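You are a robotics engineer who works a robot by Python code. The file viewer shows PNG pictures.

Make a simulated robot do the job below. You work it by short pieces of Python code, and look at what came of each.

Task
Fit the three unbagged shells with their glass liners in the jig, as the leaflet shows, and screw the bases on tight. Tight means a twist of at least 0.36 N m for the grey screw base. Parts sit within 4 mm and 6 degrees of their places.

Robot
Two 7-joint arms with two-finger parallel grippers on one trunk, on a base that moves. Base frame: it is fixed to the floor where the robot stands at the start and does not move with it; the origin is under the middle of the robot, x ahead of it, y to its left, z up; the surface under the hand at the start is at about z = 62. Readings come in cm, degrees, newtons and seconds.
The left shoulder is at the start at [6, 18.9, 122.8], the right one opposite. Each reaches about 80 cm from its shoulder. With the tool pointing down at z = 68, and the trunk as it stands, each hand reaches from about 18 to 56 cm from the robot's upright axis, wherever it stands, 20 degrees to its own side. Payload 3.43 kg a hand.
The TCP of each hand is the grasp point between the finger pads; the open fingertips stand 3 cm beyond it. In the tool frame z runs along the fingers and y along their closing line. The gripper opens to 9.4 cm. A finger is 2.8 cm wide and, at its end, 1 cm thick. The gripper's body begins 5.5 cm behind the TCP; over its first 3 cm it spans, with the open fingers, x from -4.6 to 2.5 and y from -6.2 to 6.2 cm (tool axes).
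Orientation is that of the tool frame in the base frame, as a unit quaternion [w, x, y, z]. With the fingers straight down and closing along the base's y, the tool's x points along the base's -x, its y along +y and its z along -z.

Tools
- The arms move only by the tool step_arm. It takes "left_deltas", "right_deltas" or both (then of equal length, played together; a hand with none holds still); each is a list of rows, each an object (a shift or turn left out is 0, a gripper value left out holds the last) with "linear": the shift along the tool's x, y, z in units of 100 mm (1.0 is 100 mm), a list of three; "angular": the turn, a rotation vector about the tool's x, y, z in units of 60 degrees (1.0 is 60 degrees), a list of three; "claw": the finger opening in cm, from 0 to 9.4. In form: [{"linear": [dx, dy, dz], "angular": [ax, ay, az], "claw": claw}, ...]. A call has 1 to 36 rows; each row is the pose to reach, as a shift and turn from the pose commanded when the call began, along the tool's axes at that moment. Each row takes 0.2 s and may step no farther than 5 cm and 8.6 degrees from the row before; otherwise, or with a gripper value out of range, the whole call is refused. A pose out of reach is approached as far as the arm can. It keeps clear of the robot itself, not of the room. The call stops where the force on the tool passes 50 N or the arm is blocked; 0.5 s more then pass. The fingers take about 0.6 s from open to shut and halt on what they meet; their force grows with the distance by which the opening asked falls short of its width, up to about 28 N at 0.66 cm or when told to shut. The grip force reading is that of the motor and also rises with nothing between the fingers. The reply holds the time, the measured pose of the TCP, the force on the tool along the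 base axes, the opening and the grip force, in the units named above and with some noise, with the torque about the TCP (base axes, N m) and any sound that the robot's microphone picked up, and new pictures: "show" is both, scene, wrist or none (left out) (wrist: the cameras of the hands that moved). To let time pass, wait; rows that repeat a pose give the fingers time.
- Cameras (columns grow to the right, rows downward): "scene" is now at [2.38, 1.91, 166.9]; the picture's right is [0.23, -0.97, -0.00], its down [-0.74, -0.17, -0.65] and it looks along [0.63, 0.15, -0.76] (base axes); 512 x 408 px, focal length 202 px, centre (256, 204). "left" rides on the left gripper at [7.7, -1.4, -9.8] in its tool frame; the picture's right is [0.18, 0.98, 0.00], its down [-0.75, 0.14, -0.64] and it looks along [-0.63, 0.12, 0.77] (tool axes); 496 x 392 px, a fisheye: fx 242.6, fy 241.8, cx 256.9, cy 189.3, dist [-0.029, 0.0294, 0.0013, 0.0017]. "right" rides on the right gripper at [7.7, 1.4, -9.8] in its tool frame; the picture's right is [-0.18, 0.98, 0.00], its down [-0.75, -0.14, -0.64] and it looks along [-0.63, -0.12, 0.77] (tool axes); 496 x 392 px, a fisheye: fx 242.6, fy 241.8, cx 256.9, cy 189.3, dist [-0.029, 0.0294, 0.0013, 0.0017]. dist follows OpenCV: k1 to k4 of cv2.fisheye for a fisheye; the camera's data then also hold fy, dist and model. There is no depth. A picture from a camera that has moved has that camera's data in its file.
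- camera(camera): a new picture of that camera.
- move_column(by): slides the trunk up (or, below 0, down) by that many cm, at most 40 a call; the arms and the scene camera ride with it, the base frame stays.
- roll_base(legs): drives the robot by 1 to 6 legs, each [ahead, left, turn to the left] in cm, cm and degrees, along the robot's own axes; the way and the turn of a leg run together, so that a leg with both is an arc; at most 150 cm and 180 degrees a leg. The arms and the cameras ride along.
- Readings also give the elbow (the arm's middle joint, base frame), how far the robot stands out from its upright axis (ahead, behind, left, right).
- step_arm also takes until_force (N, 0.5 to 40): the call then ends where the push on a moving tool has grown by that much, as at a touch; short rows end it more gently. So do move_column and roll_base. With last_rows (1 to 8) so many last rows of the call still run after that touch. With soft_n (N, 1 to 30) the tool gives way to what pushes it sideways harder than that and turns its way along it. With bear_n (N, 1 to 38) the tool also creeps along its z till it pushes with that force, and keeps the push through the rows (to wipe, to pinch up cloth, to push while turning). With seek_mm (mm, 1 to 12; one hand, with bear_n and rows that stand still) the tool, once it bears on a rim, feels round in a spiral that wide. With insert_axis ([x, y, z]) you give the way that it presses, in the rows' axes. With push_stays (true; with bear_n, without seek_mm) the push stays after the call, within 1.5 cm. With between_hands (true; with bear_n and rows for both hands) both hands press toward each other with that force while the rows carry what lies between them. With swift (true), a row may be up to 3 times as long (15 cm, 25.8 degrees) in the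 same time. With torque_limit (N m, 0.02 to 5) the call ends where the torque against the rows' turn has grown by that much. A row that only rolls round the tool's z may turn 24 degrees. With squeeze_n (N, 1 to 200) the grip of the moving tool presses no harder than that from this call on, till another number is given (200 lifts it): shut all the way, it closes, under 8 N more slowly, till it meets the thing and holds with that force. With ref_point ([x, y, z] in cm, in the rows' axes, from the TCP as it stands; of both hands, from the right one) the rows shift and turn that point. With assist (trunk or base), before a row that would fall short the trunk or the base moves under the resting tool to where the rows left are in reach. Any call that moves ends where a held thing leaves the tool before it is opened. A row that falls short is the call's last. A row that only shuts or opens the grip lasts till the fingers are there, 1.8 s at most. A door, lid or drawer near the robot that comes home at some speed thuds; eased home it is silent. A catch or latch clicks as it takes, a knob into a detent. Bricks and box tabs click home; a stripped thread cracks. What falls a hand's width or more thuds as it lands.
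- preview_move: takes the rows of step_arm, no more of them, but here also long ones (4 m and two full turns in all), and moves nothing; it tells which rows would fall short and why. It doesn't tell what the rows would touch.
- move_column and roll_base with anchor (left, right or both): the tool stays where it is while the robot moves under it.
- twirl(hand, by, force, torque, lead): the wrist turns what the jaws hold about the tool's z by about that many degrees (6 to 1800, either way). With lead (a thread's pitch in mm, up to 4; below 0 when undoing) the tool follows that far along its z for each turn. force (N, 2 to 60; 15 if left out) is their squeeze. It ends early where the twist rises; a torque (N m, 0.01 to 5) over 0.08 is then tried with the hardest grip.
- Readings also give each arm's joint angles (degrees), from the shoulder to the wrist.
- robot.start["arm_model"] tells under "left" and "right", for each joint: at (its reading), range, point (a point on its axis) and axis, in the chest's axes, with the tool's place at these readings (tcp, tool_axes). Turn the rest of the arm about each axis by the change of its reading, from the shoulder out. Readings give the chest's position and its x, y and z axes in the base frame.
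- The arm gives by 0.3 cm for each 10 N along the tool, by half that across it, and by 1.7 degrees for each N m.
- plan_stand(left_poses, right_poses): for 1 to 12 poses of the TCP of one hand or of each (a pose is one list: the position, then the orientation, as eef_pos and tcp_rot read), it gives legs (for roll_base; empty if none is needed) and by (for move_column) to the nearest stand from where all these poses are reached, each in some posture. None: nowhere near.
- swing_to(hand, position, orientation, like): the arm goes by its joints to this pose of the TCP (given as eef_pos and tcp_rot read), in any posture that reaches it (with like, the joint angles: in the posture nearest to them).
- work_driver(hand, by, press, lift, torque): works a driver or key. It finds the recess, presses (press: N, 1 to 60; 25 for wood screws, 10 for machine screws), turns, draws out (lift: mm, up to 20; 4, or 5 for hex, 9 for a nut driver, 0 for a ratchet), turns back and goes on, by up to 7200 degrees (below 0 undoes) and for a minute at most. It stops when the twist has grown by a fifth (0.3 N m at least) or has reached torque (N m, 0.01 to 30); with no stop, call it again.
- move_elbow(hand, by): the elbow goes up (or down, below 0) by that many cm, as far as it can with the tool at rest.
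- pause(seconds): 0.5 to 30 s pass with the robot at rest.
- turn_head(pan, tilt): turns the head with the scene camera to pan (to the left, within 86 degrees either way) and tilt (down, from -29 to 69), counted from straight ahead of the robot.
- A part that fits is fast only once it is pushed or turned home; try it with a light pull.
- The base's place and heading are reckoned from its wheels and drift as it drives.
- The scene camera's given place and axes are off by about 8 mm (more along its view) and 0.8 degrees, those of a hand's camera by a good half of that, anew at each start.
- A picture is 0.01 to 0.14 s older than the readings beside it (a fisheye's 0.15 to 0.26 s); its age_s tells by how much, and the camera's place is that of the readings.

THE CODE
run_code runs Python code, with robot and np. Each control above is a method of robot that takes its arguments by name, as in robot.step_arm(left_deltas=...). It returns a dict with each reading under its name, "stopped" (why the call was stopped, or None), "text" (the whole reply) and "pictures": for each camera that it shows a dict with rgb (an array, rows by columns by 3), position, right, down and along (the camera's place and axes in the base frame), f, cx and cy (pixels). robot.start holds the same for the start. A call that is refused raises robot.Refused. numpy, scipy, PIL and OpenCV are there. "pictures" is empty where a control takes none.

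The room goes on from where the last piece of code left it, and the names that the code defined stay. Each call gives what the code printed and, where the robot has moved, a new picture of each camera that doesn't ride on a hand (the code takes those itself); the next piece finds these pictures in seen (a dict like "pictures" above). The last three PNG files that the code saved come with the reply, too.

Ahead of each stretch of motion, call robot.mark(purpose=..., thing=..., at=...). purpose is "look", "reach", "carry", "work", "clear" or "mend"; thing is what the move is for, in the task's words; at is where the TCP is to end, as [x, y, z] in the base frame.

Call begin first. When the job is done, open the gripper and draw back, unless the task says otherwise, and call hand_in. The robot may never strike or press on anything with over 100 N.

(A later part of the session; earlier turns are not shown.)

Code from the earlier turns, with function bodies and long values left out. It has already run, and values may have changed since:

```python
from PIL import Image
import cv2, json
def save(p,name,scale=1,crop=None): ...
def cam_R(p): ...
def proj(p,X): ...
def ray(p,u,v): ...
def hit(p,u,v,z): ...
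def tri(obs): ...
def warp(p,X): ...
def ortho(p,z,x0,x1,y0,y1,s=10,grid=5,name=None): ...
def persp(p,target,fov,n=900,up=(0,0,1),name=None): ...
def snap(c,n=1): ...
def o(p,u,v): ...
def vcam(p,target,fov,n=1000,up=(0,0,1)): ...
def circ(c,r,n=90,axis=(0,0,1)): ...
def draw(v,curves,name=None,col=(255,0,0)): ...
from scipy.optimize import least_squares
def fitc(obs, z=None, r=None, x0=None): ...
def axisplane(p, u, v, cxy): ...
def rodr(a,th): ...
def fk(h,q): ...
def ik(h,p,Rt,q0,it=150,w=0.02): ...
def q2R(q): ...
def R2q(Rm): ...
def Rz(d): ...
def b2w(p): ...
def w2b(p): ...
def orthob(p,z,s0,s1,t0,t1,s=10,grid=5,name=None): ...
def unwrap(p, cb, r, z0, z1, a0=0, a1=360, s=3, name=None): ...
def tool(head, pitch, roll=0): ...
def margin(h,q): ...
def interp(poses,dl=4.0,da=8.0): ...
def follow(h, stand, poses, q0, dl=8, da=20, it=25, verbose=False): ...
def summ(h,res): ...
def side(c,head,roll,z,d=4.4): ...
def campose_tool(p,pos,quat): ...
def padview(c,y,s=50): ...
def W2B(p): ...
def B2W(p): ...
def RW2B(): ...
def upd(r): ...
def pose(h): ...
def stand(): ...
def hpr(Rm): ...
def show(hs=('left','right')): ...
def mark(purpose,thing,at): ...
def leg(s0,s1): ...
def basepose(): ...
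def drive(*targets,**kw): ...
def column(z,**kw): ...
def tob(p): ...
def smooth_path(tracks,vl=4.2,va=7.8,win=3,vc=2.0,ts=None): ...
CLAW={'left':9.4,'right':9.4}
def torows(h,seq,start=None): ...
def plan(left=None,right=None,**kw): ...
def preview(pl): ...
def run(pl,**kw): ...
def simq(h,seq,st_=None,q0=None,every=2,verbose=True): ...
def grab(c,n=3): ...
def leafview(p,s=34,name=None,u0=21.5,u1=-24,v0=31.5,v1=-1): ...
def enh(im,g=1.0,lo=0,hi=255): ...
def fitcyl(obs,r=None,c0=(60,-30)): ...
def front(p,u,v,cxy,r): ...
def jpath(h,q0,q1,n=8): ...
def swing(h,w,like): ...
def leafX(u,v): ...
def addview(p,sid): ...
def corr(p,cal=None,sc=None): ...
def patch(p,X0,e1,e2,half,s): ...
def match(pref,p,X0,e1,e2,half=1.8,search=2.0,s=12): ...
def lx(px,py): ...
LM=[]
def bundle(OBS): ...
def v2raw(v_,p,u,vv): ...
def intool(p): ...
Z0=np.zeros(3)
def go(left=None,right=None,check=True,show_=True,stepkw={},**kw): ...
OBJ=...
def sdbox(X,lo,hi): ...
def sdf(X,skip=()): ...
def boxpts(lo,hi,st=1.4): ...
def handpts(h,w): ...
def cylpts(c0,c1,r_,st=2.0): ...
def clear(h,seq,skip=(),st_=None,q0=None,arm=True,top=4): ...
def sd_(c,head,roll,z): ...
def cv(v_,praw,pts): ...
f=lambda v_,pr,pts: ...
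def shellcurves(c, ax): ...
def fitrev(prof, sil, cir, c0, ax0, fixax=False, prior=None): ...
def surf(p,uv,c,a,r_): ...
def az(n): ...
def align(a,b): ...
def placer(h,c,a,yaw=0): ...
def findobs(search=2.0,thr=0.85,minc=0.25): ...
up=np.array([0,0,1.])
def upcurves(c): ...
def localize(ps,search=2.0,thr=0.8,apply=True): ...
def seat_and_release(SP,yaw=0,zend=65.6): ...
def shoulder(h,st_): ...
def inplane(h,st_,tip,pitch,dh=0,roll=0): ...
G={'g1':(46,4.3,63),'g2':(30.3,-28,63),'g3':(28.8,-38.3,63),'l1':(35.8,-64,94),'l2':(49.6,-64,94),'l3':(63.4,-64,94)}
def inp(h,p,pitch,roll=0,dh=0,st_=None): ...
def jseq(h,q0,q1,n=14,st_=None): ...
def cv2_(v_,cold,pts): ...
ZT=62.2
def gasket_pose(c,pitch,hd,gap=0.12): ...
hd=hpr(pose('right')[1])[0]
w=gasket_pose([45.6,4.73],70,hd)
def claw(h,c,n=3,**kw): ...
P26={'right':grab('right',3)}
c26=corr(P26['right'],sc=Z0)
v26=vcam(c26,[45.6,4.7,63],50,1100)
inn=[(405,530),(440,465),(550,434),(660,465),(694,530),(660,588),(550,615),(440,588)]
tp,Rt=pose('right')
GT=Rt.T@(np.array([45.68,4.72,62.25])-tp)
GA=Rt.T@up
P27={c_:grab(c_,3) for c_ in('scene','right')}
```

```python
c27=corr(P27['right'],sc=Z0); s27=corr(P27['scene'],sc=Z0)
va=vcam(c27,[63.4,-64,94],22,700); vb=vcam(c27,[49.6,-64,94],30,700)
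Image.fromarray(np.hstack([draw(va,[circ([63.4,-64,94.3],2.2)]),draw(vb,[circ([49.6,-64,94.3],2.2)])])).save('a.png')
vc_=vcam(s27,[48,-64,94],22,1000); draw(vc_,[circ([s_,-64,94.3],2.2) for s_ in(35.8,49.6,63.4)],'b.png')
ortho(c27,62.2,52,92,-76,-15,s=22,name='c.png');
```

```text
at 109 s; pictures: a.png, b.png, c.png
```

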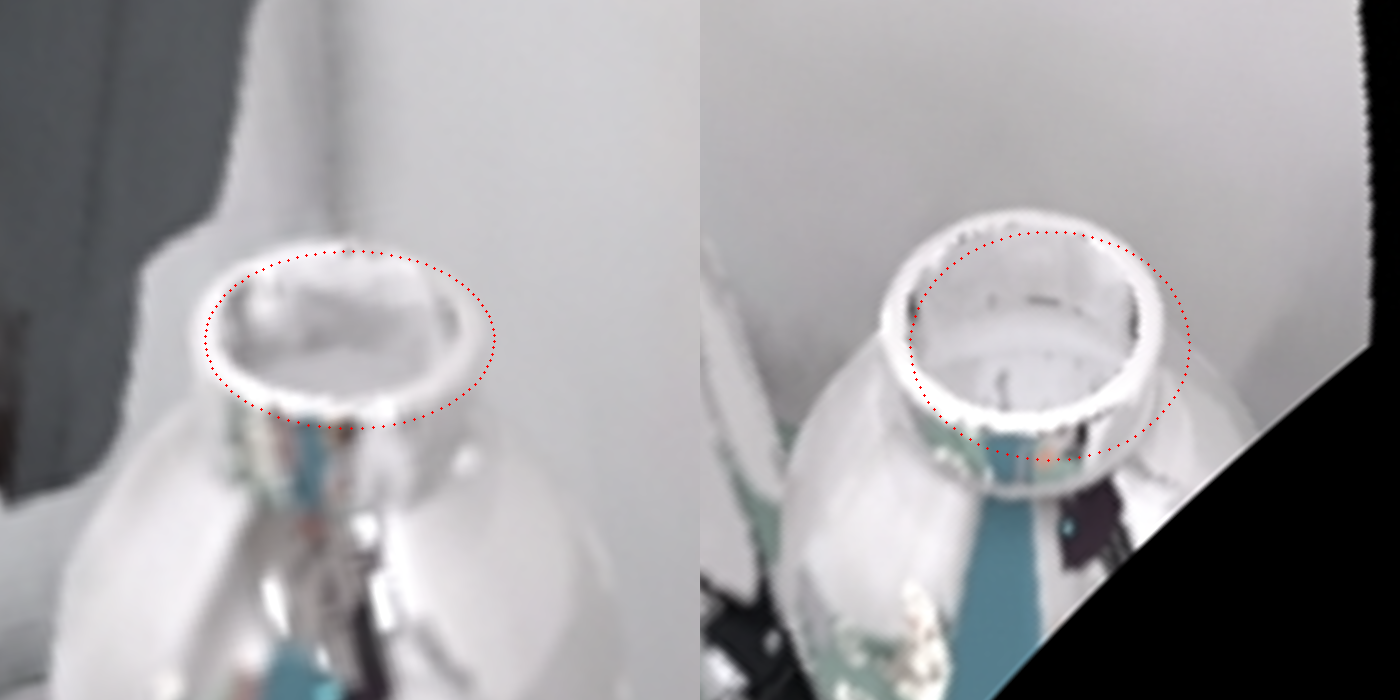

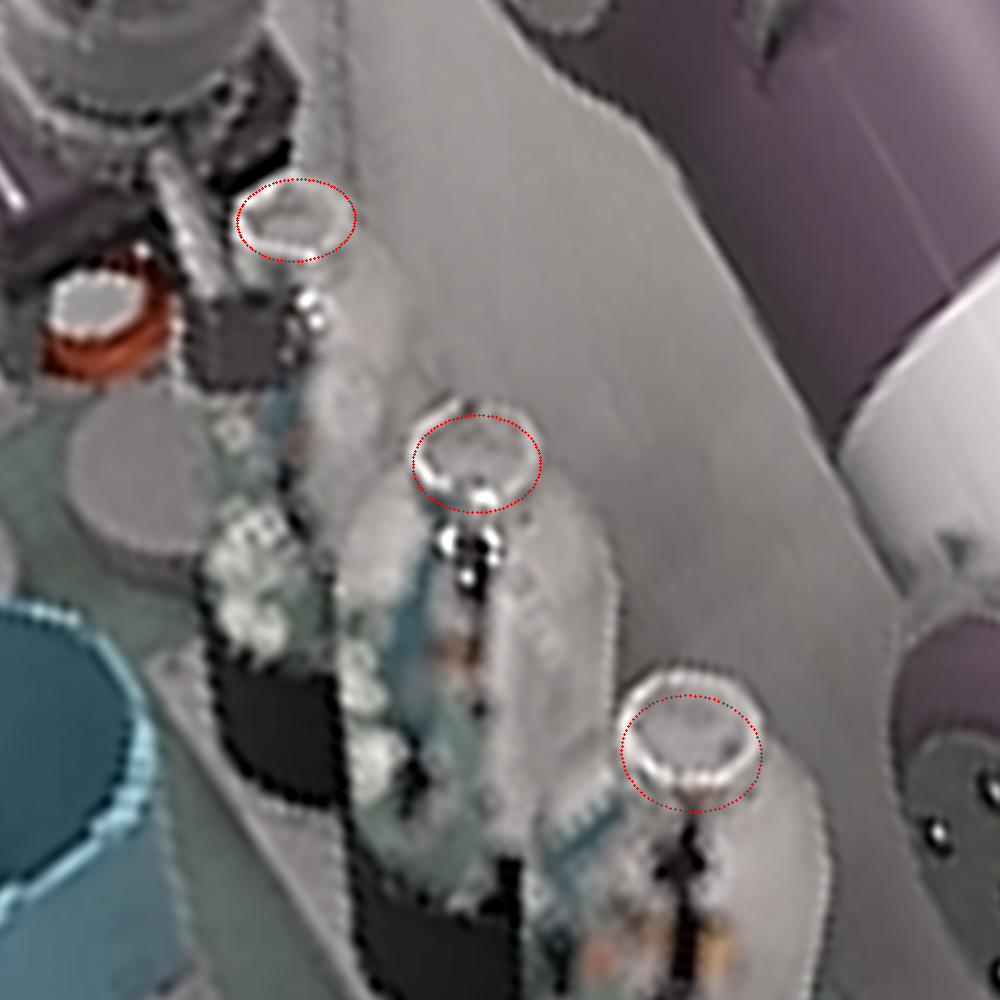

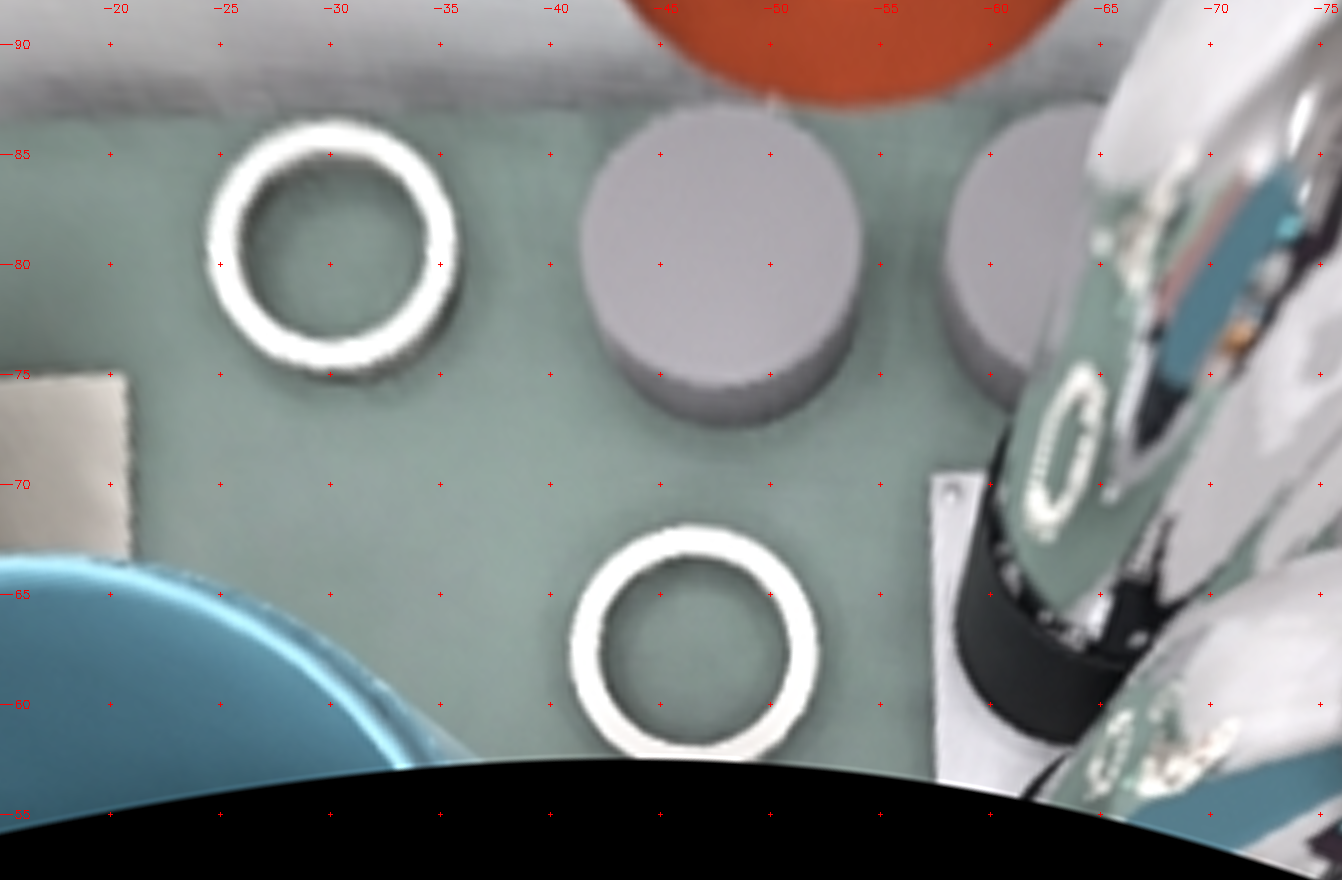

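```python
m3=[(195,325),(240,262),(340,240),(440,262),(485,325),(440,395),(340,422),(240,395)]
m2=[(180,322),(220,240),(322,208),(425,240),(465,322),(425,403),(322,436),(220,403)]
for z in (94,94.5,95): print(z,fitc([(va,m3)],z=z),fitc([(vb,m2)],z=z))
def holdpose(X,hd,pitch,GT_=None):
    Rm=tool(hd,pitch); return (np.array(X,float)-Rm@(GT if GT_ is None else GT_),Rm)
M3=fitc([(va,m3)],z=94.5)[0][:2]
w=holdpose([*M3,97.3],-6,70)
pl=plan(right=[(w[0]+[-2,2,1.5],w[1]),w]); clear('right',pl['right'])
go(right=[(w[0]+[-2,2,1.5],w[1]),w])
P28={c_:grab(c_,3) for c_ in('right',)}
c28=corr(P28['right'],sc=Z0); tp,Rt=pose('right'); gc=tp+Rt@GT
v28=vcam(c28,[*M3,95.8],40,1200); draw(v28,[circ([*M3,94.5],2.2),circ(gc,2.55),circ(gc+[0,0,1.2],1.71)],'a.png');
```

```text
94 (array([ 64.04, -64.19,  94.  ,   2.31]), np.float64(0.032)) (array([ 50.29, -64.44,  94.  ,   2.32]), np.float64(0.021))
94.5 (array([ 63.47, -63.87,  94.5 ,   2.24]), np.float64(0.031)) (array([ 50.12, -64.11,  94.5 ,   2.26]), np.float64(0.021))
95 (array([ 62.9 , -63.55,  95.  ,   2.17]), np.float64(0.03)) (array([ 49.96, -63.79,  95.  ,   2.19]), np.float64(0.02))
right clearance [(2.3, 'hand', 'liner3', 6), (6.0, 'hand', 'liner2', 3), (6.5, 'hand', 'blue', 0), (8.3, 'hand', 'wallR', 6)]
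   ik err 0.0 min margin 17 min|J6| 28 end q [ 7 56  6 60  0 38  0]
t 110.7 stopped: None stand [ -3.57 -38.44   0.75 117.7 ]
  right [ 62.79 -63.84 100.41] [-6.1, 69.7, -0.3] w 5.02 g 27.9 F [-0.1 -0.5  0.3] T [ 0.01 -0.03  0.02] q [ 7 56  4 62  0 37  0]
  > right joints allow a turn about the tool's z of: [170.0, -170.0]
at 111 s; pictures: scene, a.png
```

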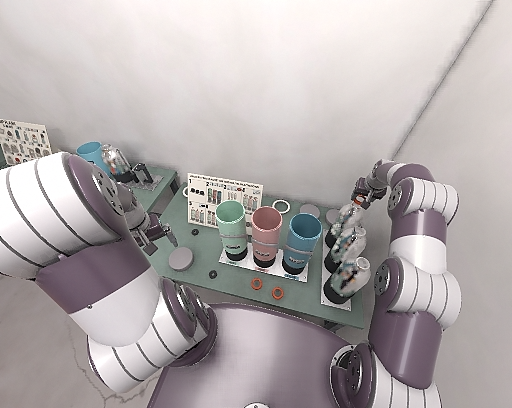

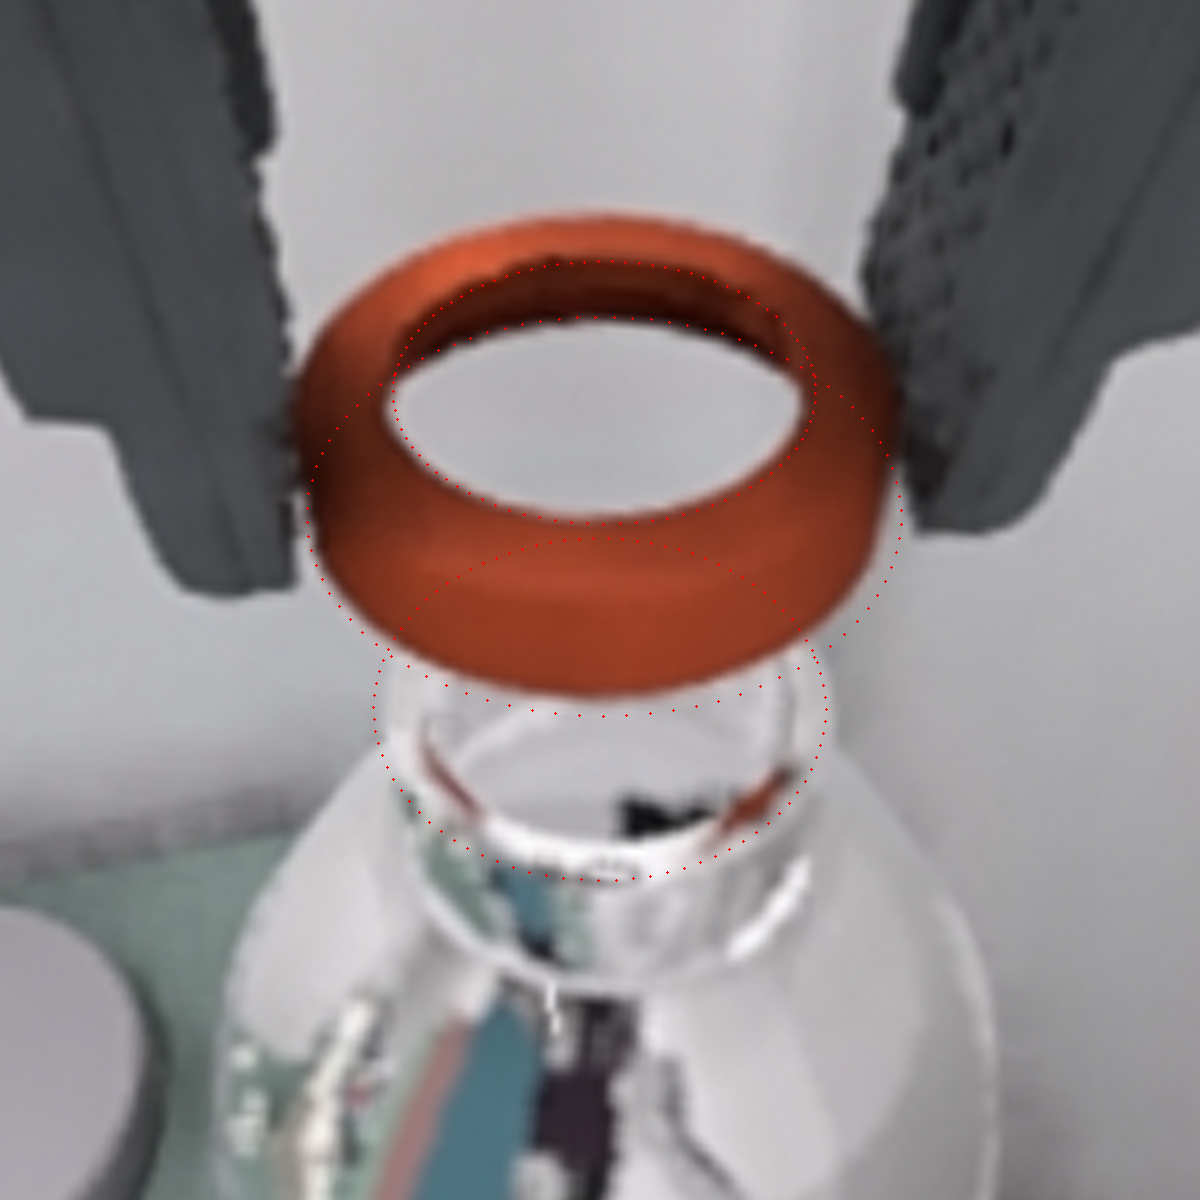

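```python
mm=[(380,710),(410,802),(480,855),(605,880),(735,852),(805,790),(833,705),(390,660),(820,655)]
f_=fitc([(va,m3),(v28,mm)],x0=94.5); print(f_)
for z in (94.2,94.5,94.8): print(z,fitc([(v28,mm)],z=z))
GP=np.array([(0,2.53),(1.0,2.53),(1.25,1.71)])
cg,ag=fitrev(GP,[],[(v28,1.25,1.71,[(386,400),(440,305),(600,258),(760,305),(805,400),(745,478),(597,518),(450,480)]),(v28,0.0,2.53,[(330,560),(400,640),(500,683),(600,697),(700,682),(800,632),(865,560)]),(v28,1.0,2.53,[(294,410),(360,300),(480,232),(600,213),(720,232),(840,300),(902,400)])],gc,up,prior=0.02)
print(gc)
```

```text
(array([ 63.56, -63.94,  94.41,   2.24]), np.float64(0.03))
94.2 (array([ 63.69, -63.98,  94.2 ,   2.26]), np.float64(0.016))
94.5 (array([ 63.44, -63.92,  94.5 ,   2.2 ]), np.float64(0.016))
94.8 (array([ 63.18, -63.86,  94.8 ,   2.15]), np.float64(0.015))
fit [ 64.   -63.98  96.82] [-0.0506  0.0242  0.9984] tilt 3.21 res [-0.07  0.04  0.09  0.03 -0.06 -0.03 -0.01 -0.02  0.01  0.02  0.04  0.02
  0.03  0.04  0.02 -0.05  0.01 -0.02 -0.04 -0.02  0.01 -0.06]
[ 63.47434069 -63.9087392   97.12313415]
at 111 s; pictures: none, as the robot has not moved
```

```python
a=np.asarray(P26['right']['rgb'])[95:200,195:325];b=np.asarray(P28['right']['rgb'])[95:200,195:325]
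A_=cv2.resize(a,None,fx=6,fy=6,interpolation=cv2.INTER_CUBIC);B_=cv2.resize(b,None,fx=6,fy=6,interpolation=cv2.INTER_CUBIC)
def redness(x): x=x.astype(float); return (x[...,0]-x[...,1])/(x[...,0]+x[...,1]+20)
Cc=np.stack([redness(A_)>0.15,redness(B_)>0.15,redness(B_)>0.15],-1).astype(np.uint8)*255
Image.fromarray(np.vstack([np.hstack([A_,B_]),np.hstack([Cc,Cc*0])])).save('a.png')
```

```text
at 111 s; pictures: a.png
```

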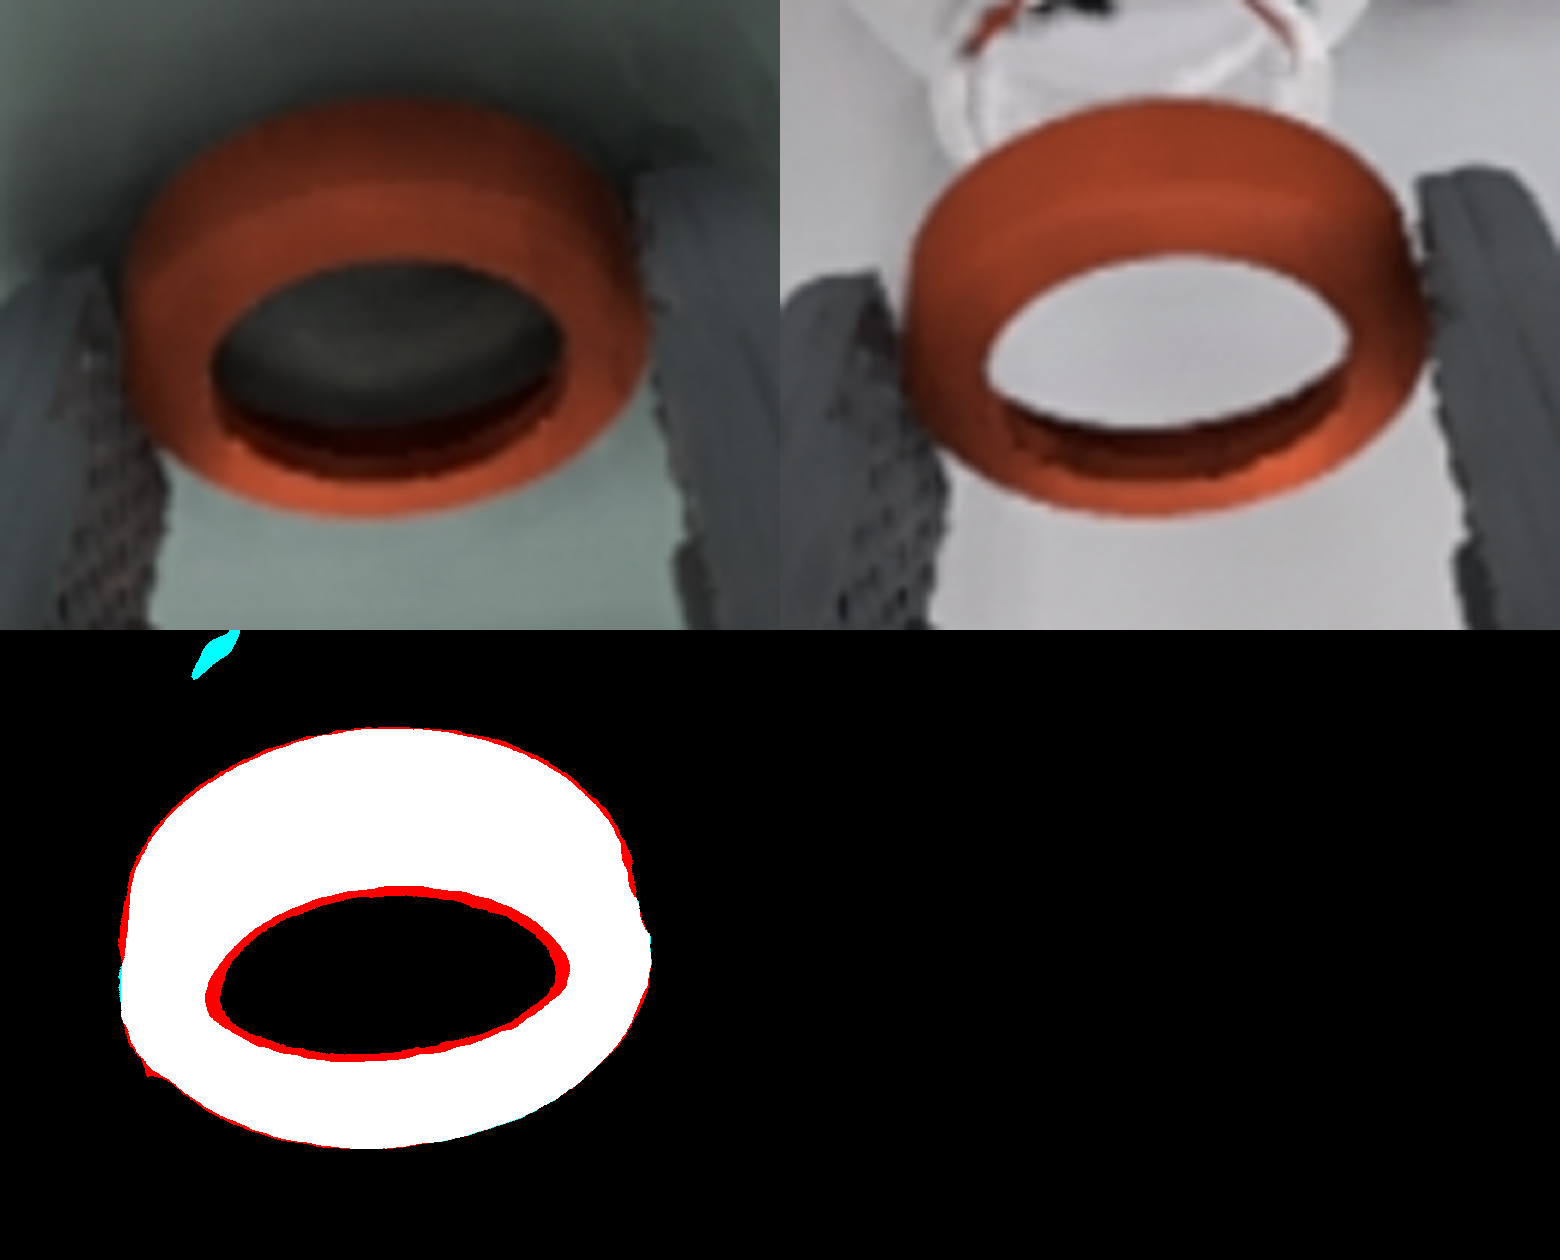

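```python
M3=np.array([63.53,-63.94]); GT=GT+Rt.T@np.array([0.04,0.03,0])
hd,pt,_=hpr(pose('right')[1])
mark('work','orange gasket',holdpose([*M3,93.6],hd,70)[0])
go(right=[holdpose([*M3,95.0],hd,70),holdpose([*M3,93.0],hd,70)],vl=[1.0,0.25],win=1,stepkw=dict(until_force=4))
tp,Rt=pose('right'); print('gasket bottom',tp+Rt@GT)
P29={'right':grab('right',3)}; c29=corr(P29['right'],sc=Z0)
v29=vcam(c29,[*M3,94],45,1000); draw(v29,[circ([*M3,94.4],2.2)],'a.png');
```

```text
t 113.1 stopped: stopped in row 9 (right hand): the force on the tool changed by as much as was asked; the commanded pose now lies on the row's line, as far along as the tool got stand [ -3.59 -38.42   0.75 117.7 ]
  right [ 62.69 -64.    97.75] [-5.8, 70.1, 0.3] w 5.02 g 28.4 F [-0.8  0.  -0.5] T [ 0.03 -0.    0.  ] q [ 7 59  5 61  0 35  0]
  > right joints allow a turn about the tool's z of: [170.0, -170.0] / stopped in row 9 (right hand): the force on the tool changed by as much as was asked; the commanded pose now lies on the row's line, as far along as the tool got
gasket bottom [ 63.39767649 -64.02115768  94.45923453]
at 113 s; pictures: scene, a.png
```

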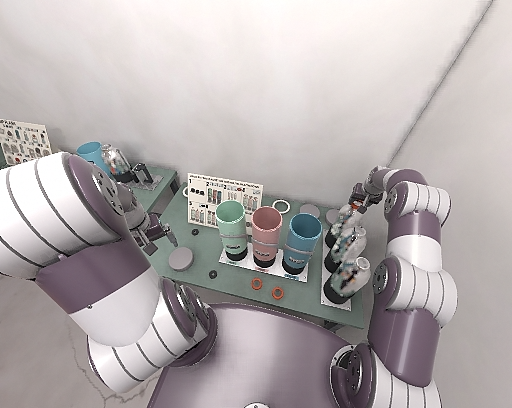

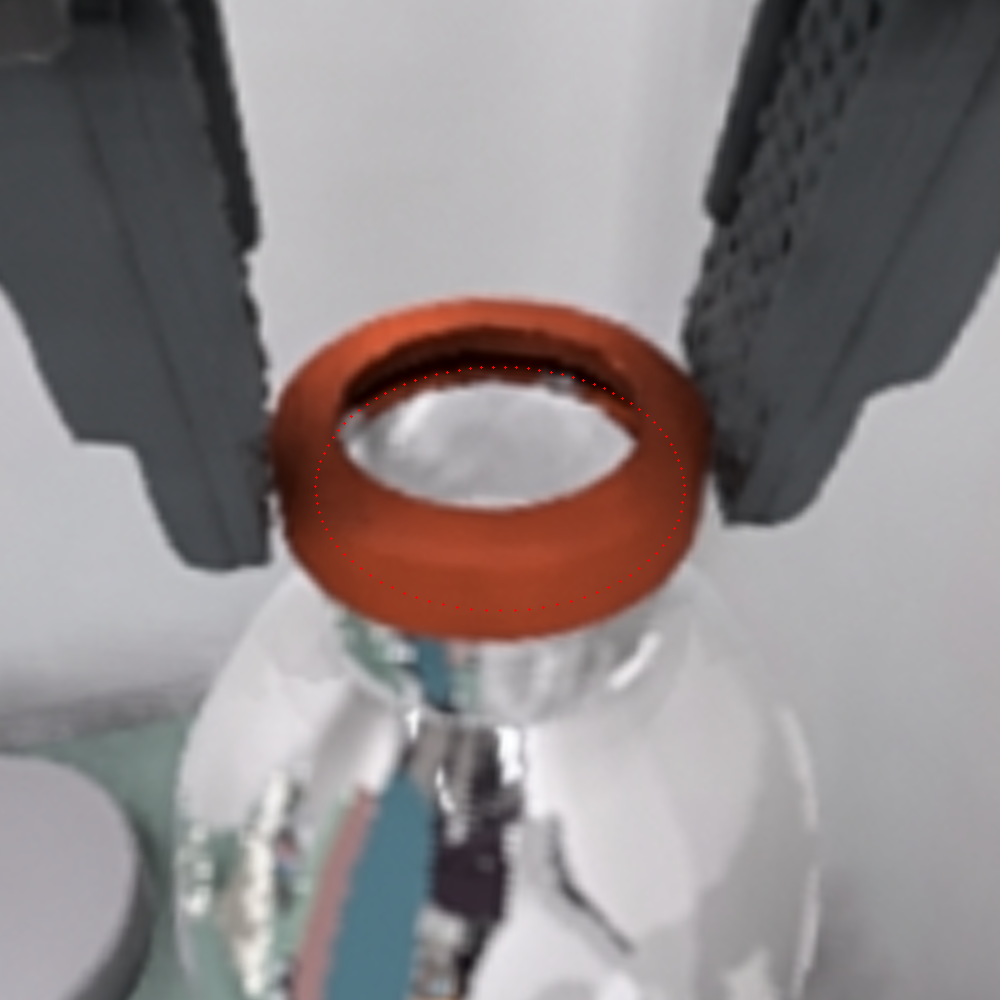

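```python
def seek(h,force=15,mm=3,n=2):
    tp,Rt=pose(h); ax=Rt.T@np.array([0,0,-1.])
    r=upd(robot.step_arm(**{h+'_deltas':[{}]*n},bear_n=force,seek_mm=mm,insert_axis=[float(x) for x in ax])); show([h]); return r
seek('right',15,3)
tp,Rt=pose('right'); print('gasket bottom',tp+Rt@GT)
P30={'right':grab('right',3)}; c30=corr(P30['right'],sc=Z0)
v30=vcam(c30,[*M3,94],45,1000); draw(v30,[circ([*M3,94.4],2.2)],'a.png');
```

```text
t 115.1 stopped: stopped in row 2 (right hand): it sank and bears again, or is held from two sides; the commanded pose is now the measured one stand [ -3.59 -38.42   0.75 117.68]
  right [ 63.12 -63.89  97.01] [-5.8, 69.4, 0.3] w 5.02 g 28.1 F [-0.7  0.4  2.8] T [ 0.03 -0.01  0.  ] q [ 7 60  5 61  0 33  0]
  > right joints allow a turn about the tool's z of: [170.0, -170.0] / the right tool went since the first touch: [0.21, 0.07, -0.04] / heard: snap / stopped in row 2 (right hand): it sank and bears again, or is held from two sides; the commanded pose is now the measured one
gasket bottom [ 63.8664899  -63.91634957  93.72814162]
at 115 s; pictures: scene, a.png
```

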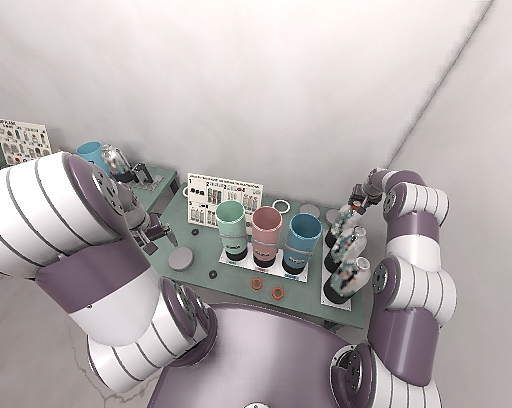

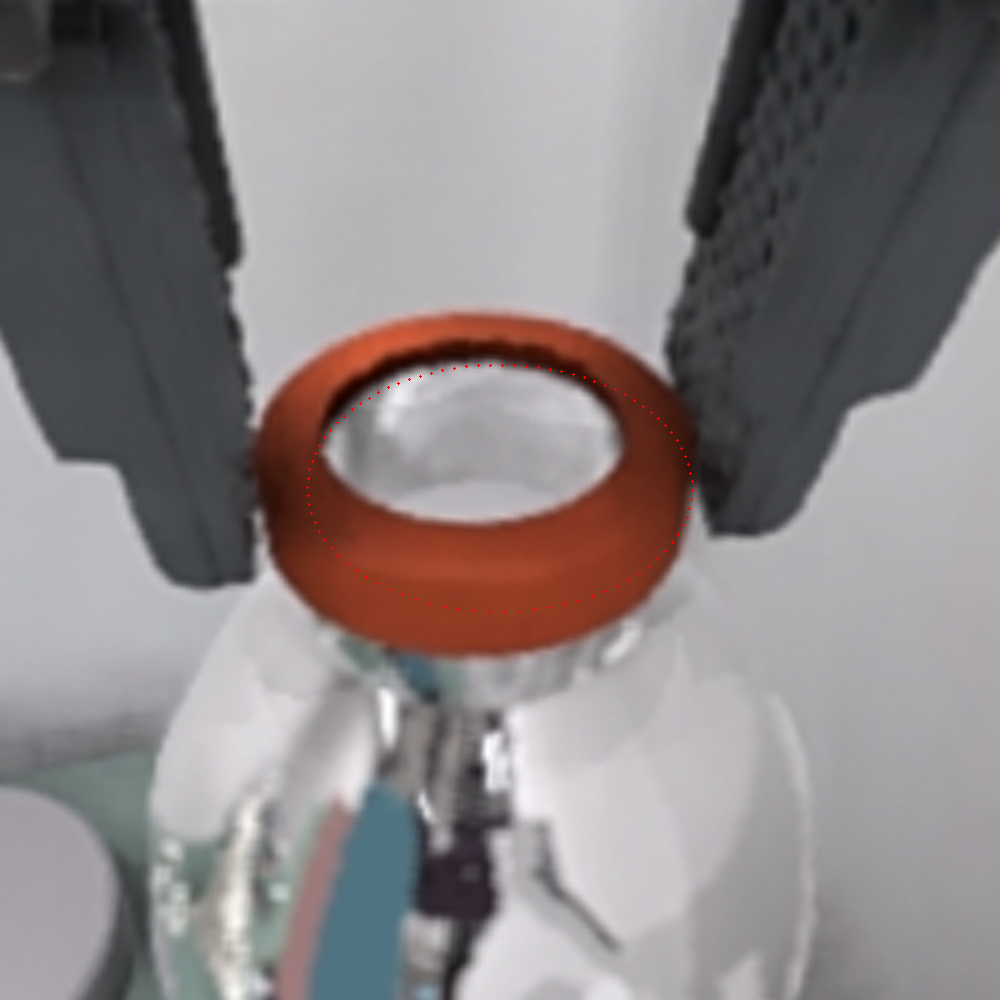

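```python
st_=stand(); print(shoulder('right',st_))
for n,pt in (('g3',90),('l2',90),('g3',86),('l2',86),('g2',90),('l1',90)):
    r_=follow('right',st_,[inplane('right',st_,np.array(G[n])+[0,0,3 if n[0]=='l' else 0],pt)],[0,40,30,80,0,20,0],it=10)[0]
    print('   ',n,pt,r_[0].round().astype(int),round(r_[1]+r_[2],1))
OBJ['liner3']=(63.6,-63.9,5.3,ZT,95.0);OBJ['liner2']=(50.1,-64.1,5.3,ZT,94.6);OBJ['liner1']=(36.3,-64,5.3,ZT,94.6)
tp,Rt=pose('right')
W=[(tp+[0,0,0.2],Rt,6.8),(tp+[-1.5,0,4.5],Rt,6.8),(np.array([45,-58,103]),tool(0,82),6.8),(np.array([30,-46,99]),tool(10,90),6.8),(np.array([28,-40,86]),tool(15,90),6.8),(np.array([28.8,-38.3,71.5]),tool(15,90),6.8)]
CLAW['right']=6.8
pl=plan(right=W); clear('right',pl['right']); simq('right',pl['right'],every=3); preview(pl)
```

```text
[  2.52374839 -57.23478442 117.68      ]
    g3 90 [-35  74  36  70 -13   0  13] 0.0
    l2 90 [ 9 43  8 82  0 47  0] 0.0
    g3 86 [-35  72  41  70   0  -6   0] 0.0
    l2 86 [ 9 40 10 86  0 40  0] 0.0
    g2 90 [-46  87  15  64   0  13   0] 0.0
    l1 90 [ 12  21  18 114   0  27   0] 0.0
right clearance [(-0.9, 'hand', 'liner3', 0), (0.5, 'hand', 'blue', 9), (4.1, 'arm', 'blue', 20), (4.1, 'hand', 'liner1', 8)]
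   ik err 0.0 min margin 21 min|J6| 0 end q [-35  61  40  78   6   0  15]
0 [ 63. -64.  97.] [ 7 59  6 60  0 34  0] 0.0 elb [ 32. -60. 129.] wr [ 56. -63. 117.]
3 [ 58. -62. 102.] [ 6 44 11 74  0 33 -1] 0.0 elb [ 28. -60. 136.] wr [ 51. -62. 121.]
6 [ 47. -58. 103.] [ 2 28 15 97  0 31 -1] 0.0 elb [ 23. -58. 141.] wr [ 43. -58. 123.]
9 [ 37. -52. 101.] [ -9  19  18 114  -1  25   5] 0.0 elb [ 20. -54. 143.] wr [ 36. -52. 121.]
12 [ 30. -45.  96.] [-24  21  24 119   0  16  14] 0.0 elb [ 20. -49. 142.] wr [ 30. -45. 116.]
15 [ 28. -40.  85.] [-32  38  32 107   1   3  18] 0.0 elb [ 24. -43. 133.] wr [ 28. -40. 106.]
18 [ 29. -39.  74.] [-35  55  41  84   5   0  15] 0.0 elb [ 26. -41. 122.] wr [ 29. -39.  95.]
20 [ 29. -38.  72.] [-35  61  40  78   6   0  15] 0.0 elb [ 26. -40. 119.] wr [ 29. -38.  92.]
21 rows: every row is in reach
at 115 s; pictures: scene
```

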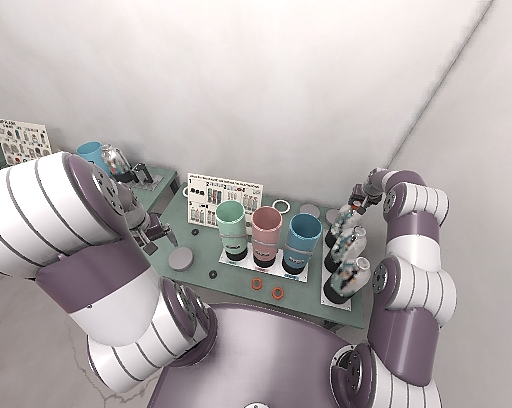

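```python
G3=np.array([28.85,-38.3]); hd3=inp('right',[*G3,0],0)[1]; hd3=hpr(hd3)[0]
def gasket_pose(c,pitch,hd,gap=0.12):
    Rm=tool(hd,pitch); f_=Rz(hd)@np.array([1.,0,0]); cp=np.cos(np.radians(pitch))
    tipc=np.r_[c[:2],ZT+gap+1.4*abs(cp)]+f_*1.3*cp
    return tipc-3*Rm[:,2],Rm
w=gasket_pose(G3,97,hd3)
W=[(tp+[-1.0,0,4.5],Rt),(np.array([45,-61,103]),tool(0,82)),(np.array([29,-52,101]),tool(15,94)),(np.array([27.5,-41,88]),tool(30,97)),(w[0]+[0,0,5.5],w[1])]
pl=plan(right=W); pl['right']=[(tp,Rt,6.8)]*2+[(a,b,6.8) for a,b,c_ in pl['right']]
clear('right',pl['right'][3:]); pv=preview(pl)
mark('clear','orange gasket',tp+[-1,0,4.5])
if pv['every row is in reach'] is not None and 'every row' in pv['text']:
    mark('reach','orange gasket',w[0]); run(pl); show(['right'])
P31={c_:grab(c_,3) for c_ in('scene','right')}
c31=corr(P31['right'],sc=Z0); s31=corr(P31['scene'],sc=Z0)
v31=vcam(c31,[*G3,63],35,900); draw(v31,[circ([*G3,63.45],1.71),circ([*G3,62.25],2.55)],'a.png')
persp(s31,[52,-64,92],25,900,name='b.png');
```

```text
right clearance [(0.9, 'hand', 'liner3', 0), (1.2, 'hand', 'blue', 19), (2.6, 'arm', 'blue', 19), (3.3, 'wrist', 'blue', 19)]
   ik err 0.0 min margin 20 min|J6| 10 end q [-35  70  26  81   0  10   0]
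23 rows: every row is in reach
t 120.4 stopped: None stand [ -3.42 -38.33   0.75 117.73]
  right [ 29.06 -38.04  70.92] [-145.8, 82.7, 178.7] w 6.82 g 0.1 F [0.  0.3 0.1] T [-0.01  0.02  0.01] q [-35  68  31  78   1  11   0]
  > right joints allow a turn about the tool's z of: [170.0, -170.0]
at 120 s; pictures: scene, a.png, b.png
```

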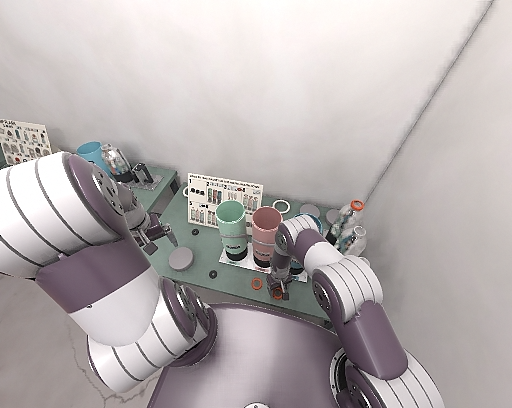

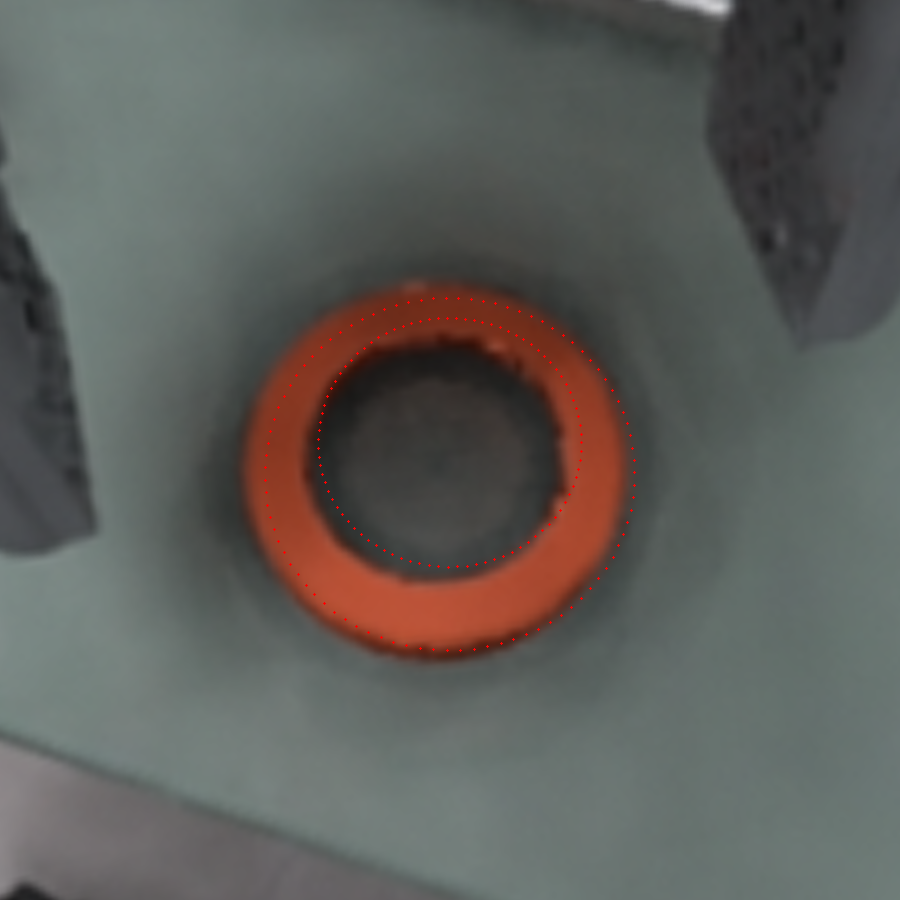

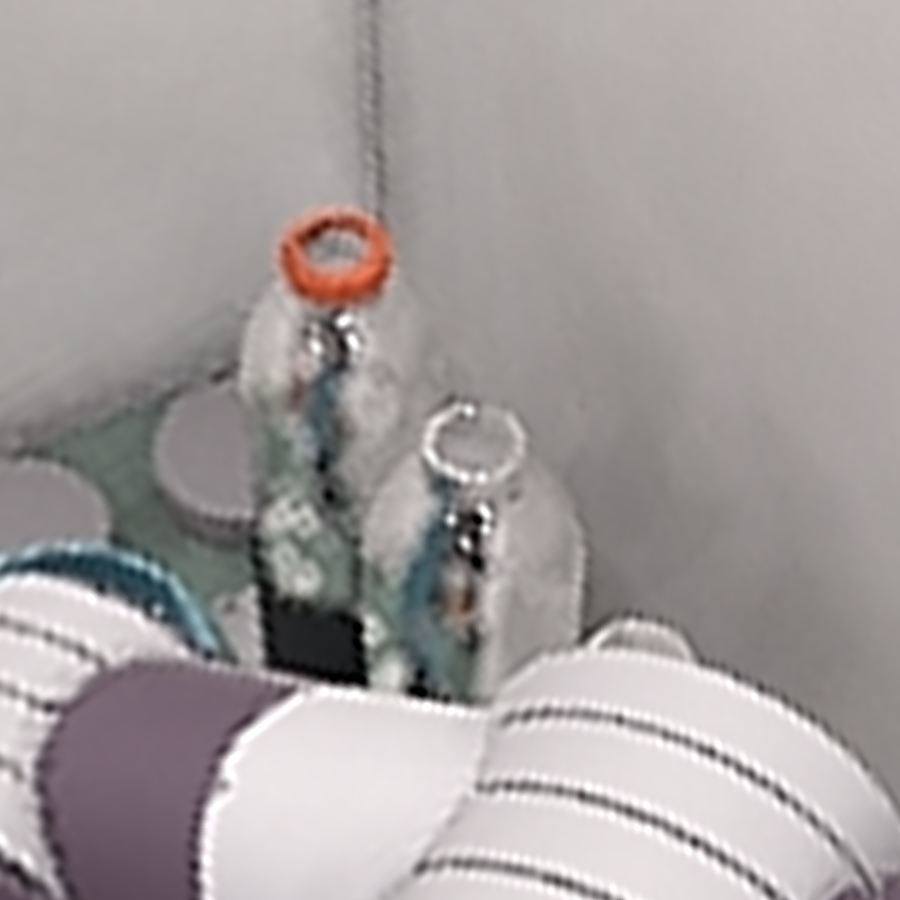

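```python
f_=fitc([(v31,[(305,460),(340,375),(435,338),(528,375),(566,460),(528,545),(435,583),(342,545)])],z=63.45); print(f_)
f2=fitc([(v31,[(243,468),(300,335),(436,282),(572,335),(628,468)])],z=63.25); print(f2)
G3=(f_[0][:2]+f2[0][:2])/2
w=gasket_pose(G3,97,hd3)
r=go(right=[(w[0]+[0,0,2],w[1]),w],vl=[2.5,1.0],win=2,stepkw=dict(until_force=4))
claw('right',3.5,n=2)
def fit_gasket(p,c0,z0=62.25):
    # silhouette of the red ring against its surroundings: outer hull points -> horizontal centre
    v_=vcam(p,[c0[0],c0[1],z0+0.6],36,500); x=v_['rgb'].astype(float); m=((x[...,0]-x[...,1])/(x[...,0]+x[...,1]+20)>0.15).astype(np.uint8)
    cs_,_=cv2.findContours(m,cv2.RETR_EXTERNAL,cv2.CHAIN_APPROX_NONE); c_=max(cs_,key=cv2.contourArea)[:,0,:].astype(float)
    def res(q):
        X=np.vstack([circ([q[0],q[1],z0+h_],r_+q[2]) for h_,r_ in((0,2.55),(0.95,2.55),(1.2,2.0))]); H=cv2.convexHull(proj(v_,X).astype(np.float32))
        return [cv2.pointPolygonTest(H,(float(u),float(w_)),True) for u,w_ in c_[::8]]
    s=least_squares(res,[c0[0],c0[1],0.0],loss='soft_l1',diff_step=None,x_scale=1.0,jac=lambda q:np.array([(np.array(res(q+e*0.02))-np.array(res(q-e*0.02)))/0.04 for e in np.eye(3)]).T)
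    print('gasket',s.x.round(2),'rms px',np.std(s.fun).round(1)); return s.x[:2]
print('check on first gasket',fit_gasket(c26,[45.6,4.7]))
P32={'right':grab('right',3)}; c32=corr(P32['right'],sc=Z0)
gc=fit_gasket(c32,G3)
tp,Rt=pose('right'); GT=Rt.T@(np.r_[gc,62.25]-tp); RG=Rt.copy(); print(GT)
```

```text
(array([ 28.55, -38.21,  63.45,   1.68]), np.float64(0.012))
(array([ 28.61, -38.19,  63.25,   2.52]), np.float64(0.002))
t 123.0 stopped: None stand [ -3.42 -38.33   0.75 117.73]
  right [ 28.52 -38.06  65.51] [-143.1, 83.1, -178.7] w 6.82 g 0.0 F [0.7 0.  0.6] T [-0.04 -0.01 -0.02] q [-36  79  29  69   0  10   1]
  > right joints allow a turn about the tool's z of: [170.0, -170.0]
t 123.8 stopped: None stand [ -3.42 -38.33   0.75 117.73]
  right [ 28.49 -38.01  65.54] [-142.1, 83.0, -178.1] w 4.98 g 28.2 F [ 0.2 -0.2  0.1] T [-0.01 -0.04 -0.05] q [-36  79  29  69   0  10   1]
  > right joints allow a turn about the tool's z of: [170.0, -170.0]
gasket [4.576e+01 4.690e+00 4.000e-02] rms px 1.8
check on first gasket [45.75901597  4.69309961]
gasket [ 28.65 -37.89   0.04] rms px 1.7
[-0.60362579  0.01571247  3.24056997]
at 124 s; pictures: scene
```

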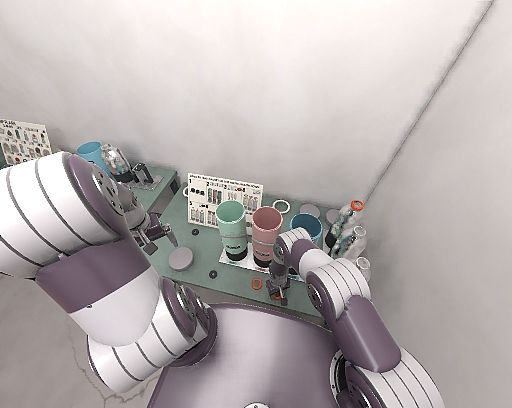

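```python
OBJ.pop('g3',None)
def gone(s_,t_):
    for l in LM:
        if np.hypot(l['X'][0]-s_,l['X'][1]-t_)<1.5 and l['X'][2]<64.5: l['gone']=True
gone(28.8,-38.3)
def hp(X,yaw): Rm=Rz(yaw)@RG; return (np.array(X,float)-Rm@GT,Rm)
W=[hp([27.6,-38.5,68],0),hp([26.5,-43,86],-8),hp([28,-51,97.5],-28),hp([33,-58.5,98],-42)]
pl=plan(right=W); clear('right',pl['right'])
mark('carry','orange gasket',hp([36.3,-64,93.7],-45)[0])
go(right=W)
P33={'right':grab('right',3)}; c33=corr(P33['right'],sc=Z0)
v33=vcam(c33,[36.3,-64.1,94.4],30,800); draw(v33,[circ([36.3,-64.1,94.4],2.22)],'a.png'); save(P33['right'],'b.png',2)
```

```text
right clearance [(0.9, 'hand', 'table', 0), (1.8, 'hand', 'blue', 0), (3.3, 'arm', 'blue', 0), (3.5, 'hand', 'liner1', 12)]
   ik err 0.0 min margin 20 min|J6| 7 end q [  3  18  17 117   0  35   3]
t 127.2 stopped: None stand [ -3.68 -38.46   0.75 117.93]
  right [ 32.99 -58.68 101.19] [173.9, 83.2, 180.0] w 4.98 g 28.0 F [0.7 0.  0.1] T [-0.02 -0.01  0.  ] q [  4  15  23 113   1  36   2]
  > right joints allow a turn about the tool's z of: [170.0, -170.0]
at 127 s; pictures: scene, a.png, b.png
```

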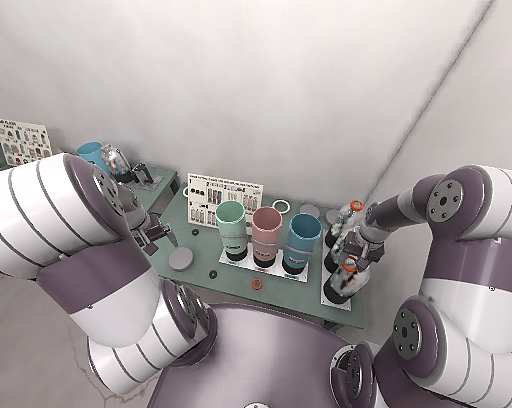

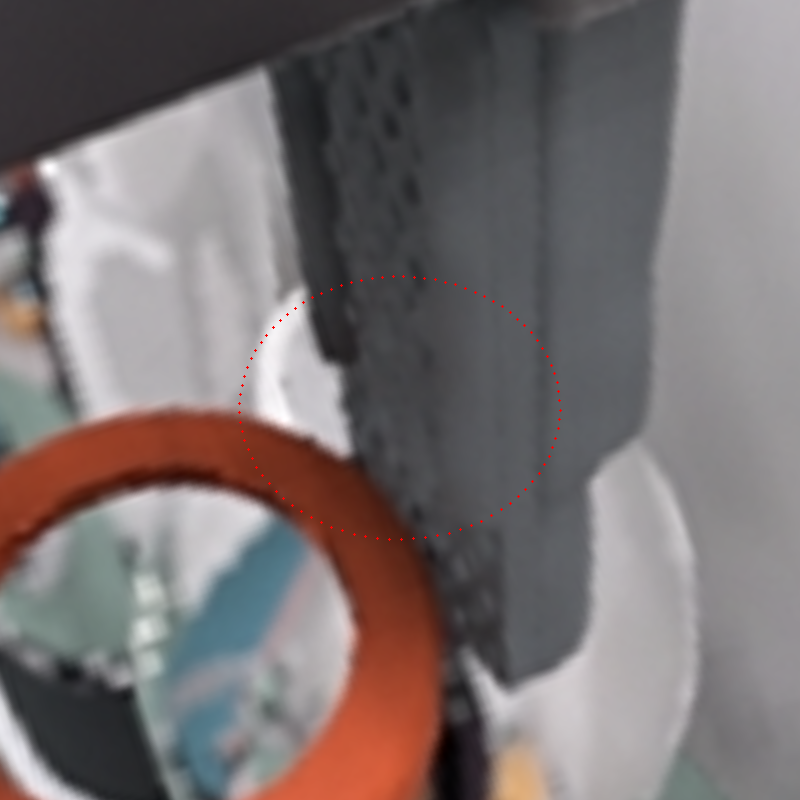

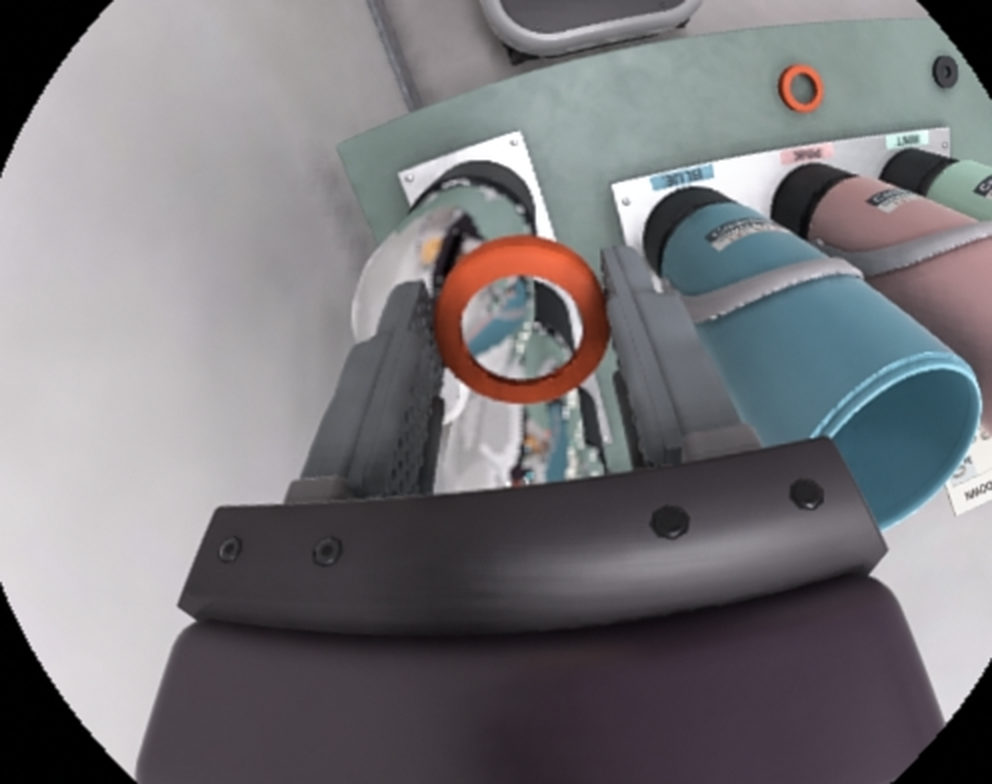

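```python
go(right=[hp([36.4,-64.3,98],-47)])
P34={'right':grab('right',3)}; c34=corr(P34['right'],sc=Z0)
v34=vcam(c34,[36.3,-64.2,95],32,1000); draw(v34,[circ([36.3,-64.2,94.4],2.22),circ([36.3,-64.2,94.4],1.8)],'a.png'); print(pose('right')[0]+pose('right')[1]@GT)
```

```text
t 128.6 stopped: None stand [ -3.67 -38.49   0.75 117.93]
  right [ 35.87 -64.33 101.28] [169.4, 83.2, -179.3] w 4.98 g 27.7 F [0.4 1.  0. ] T [-0.    0.02 -0.04] q [ 13  21  20 105   0  40   0]
  > right joints allow a turn about the tool's z of: [170.0, -170.0]
[ 36.07959371 -64.36585176  97.99070124]
at 129 s; pictures: scene, a.png
```

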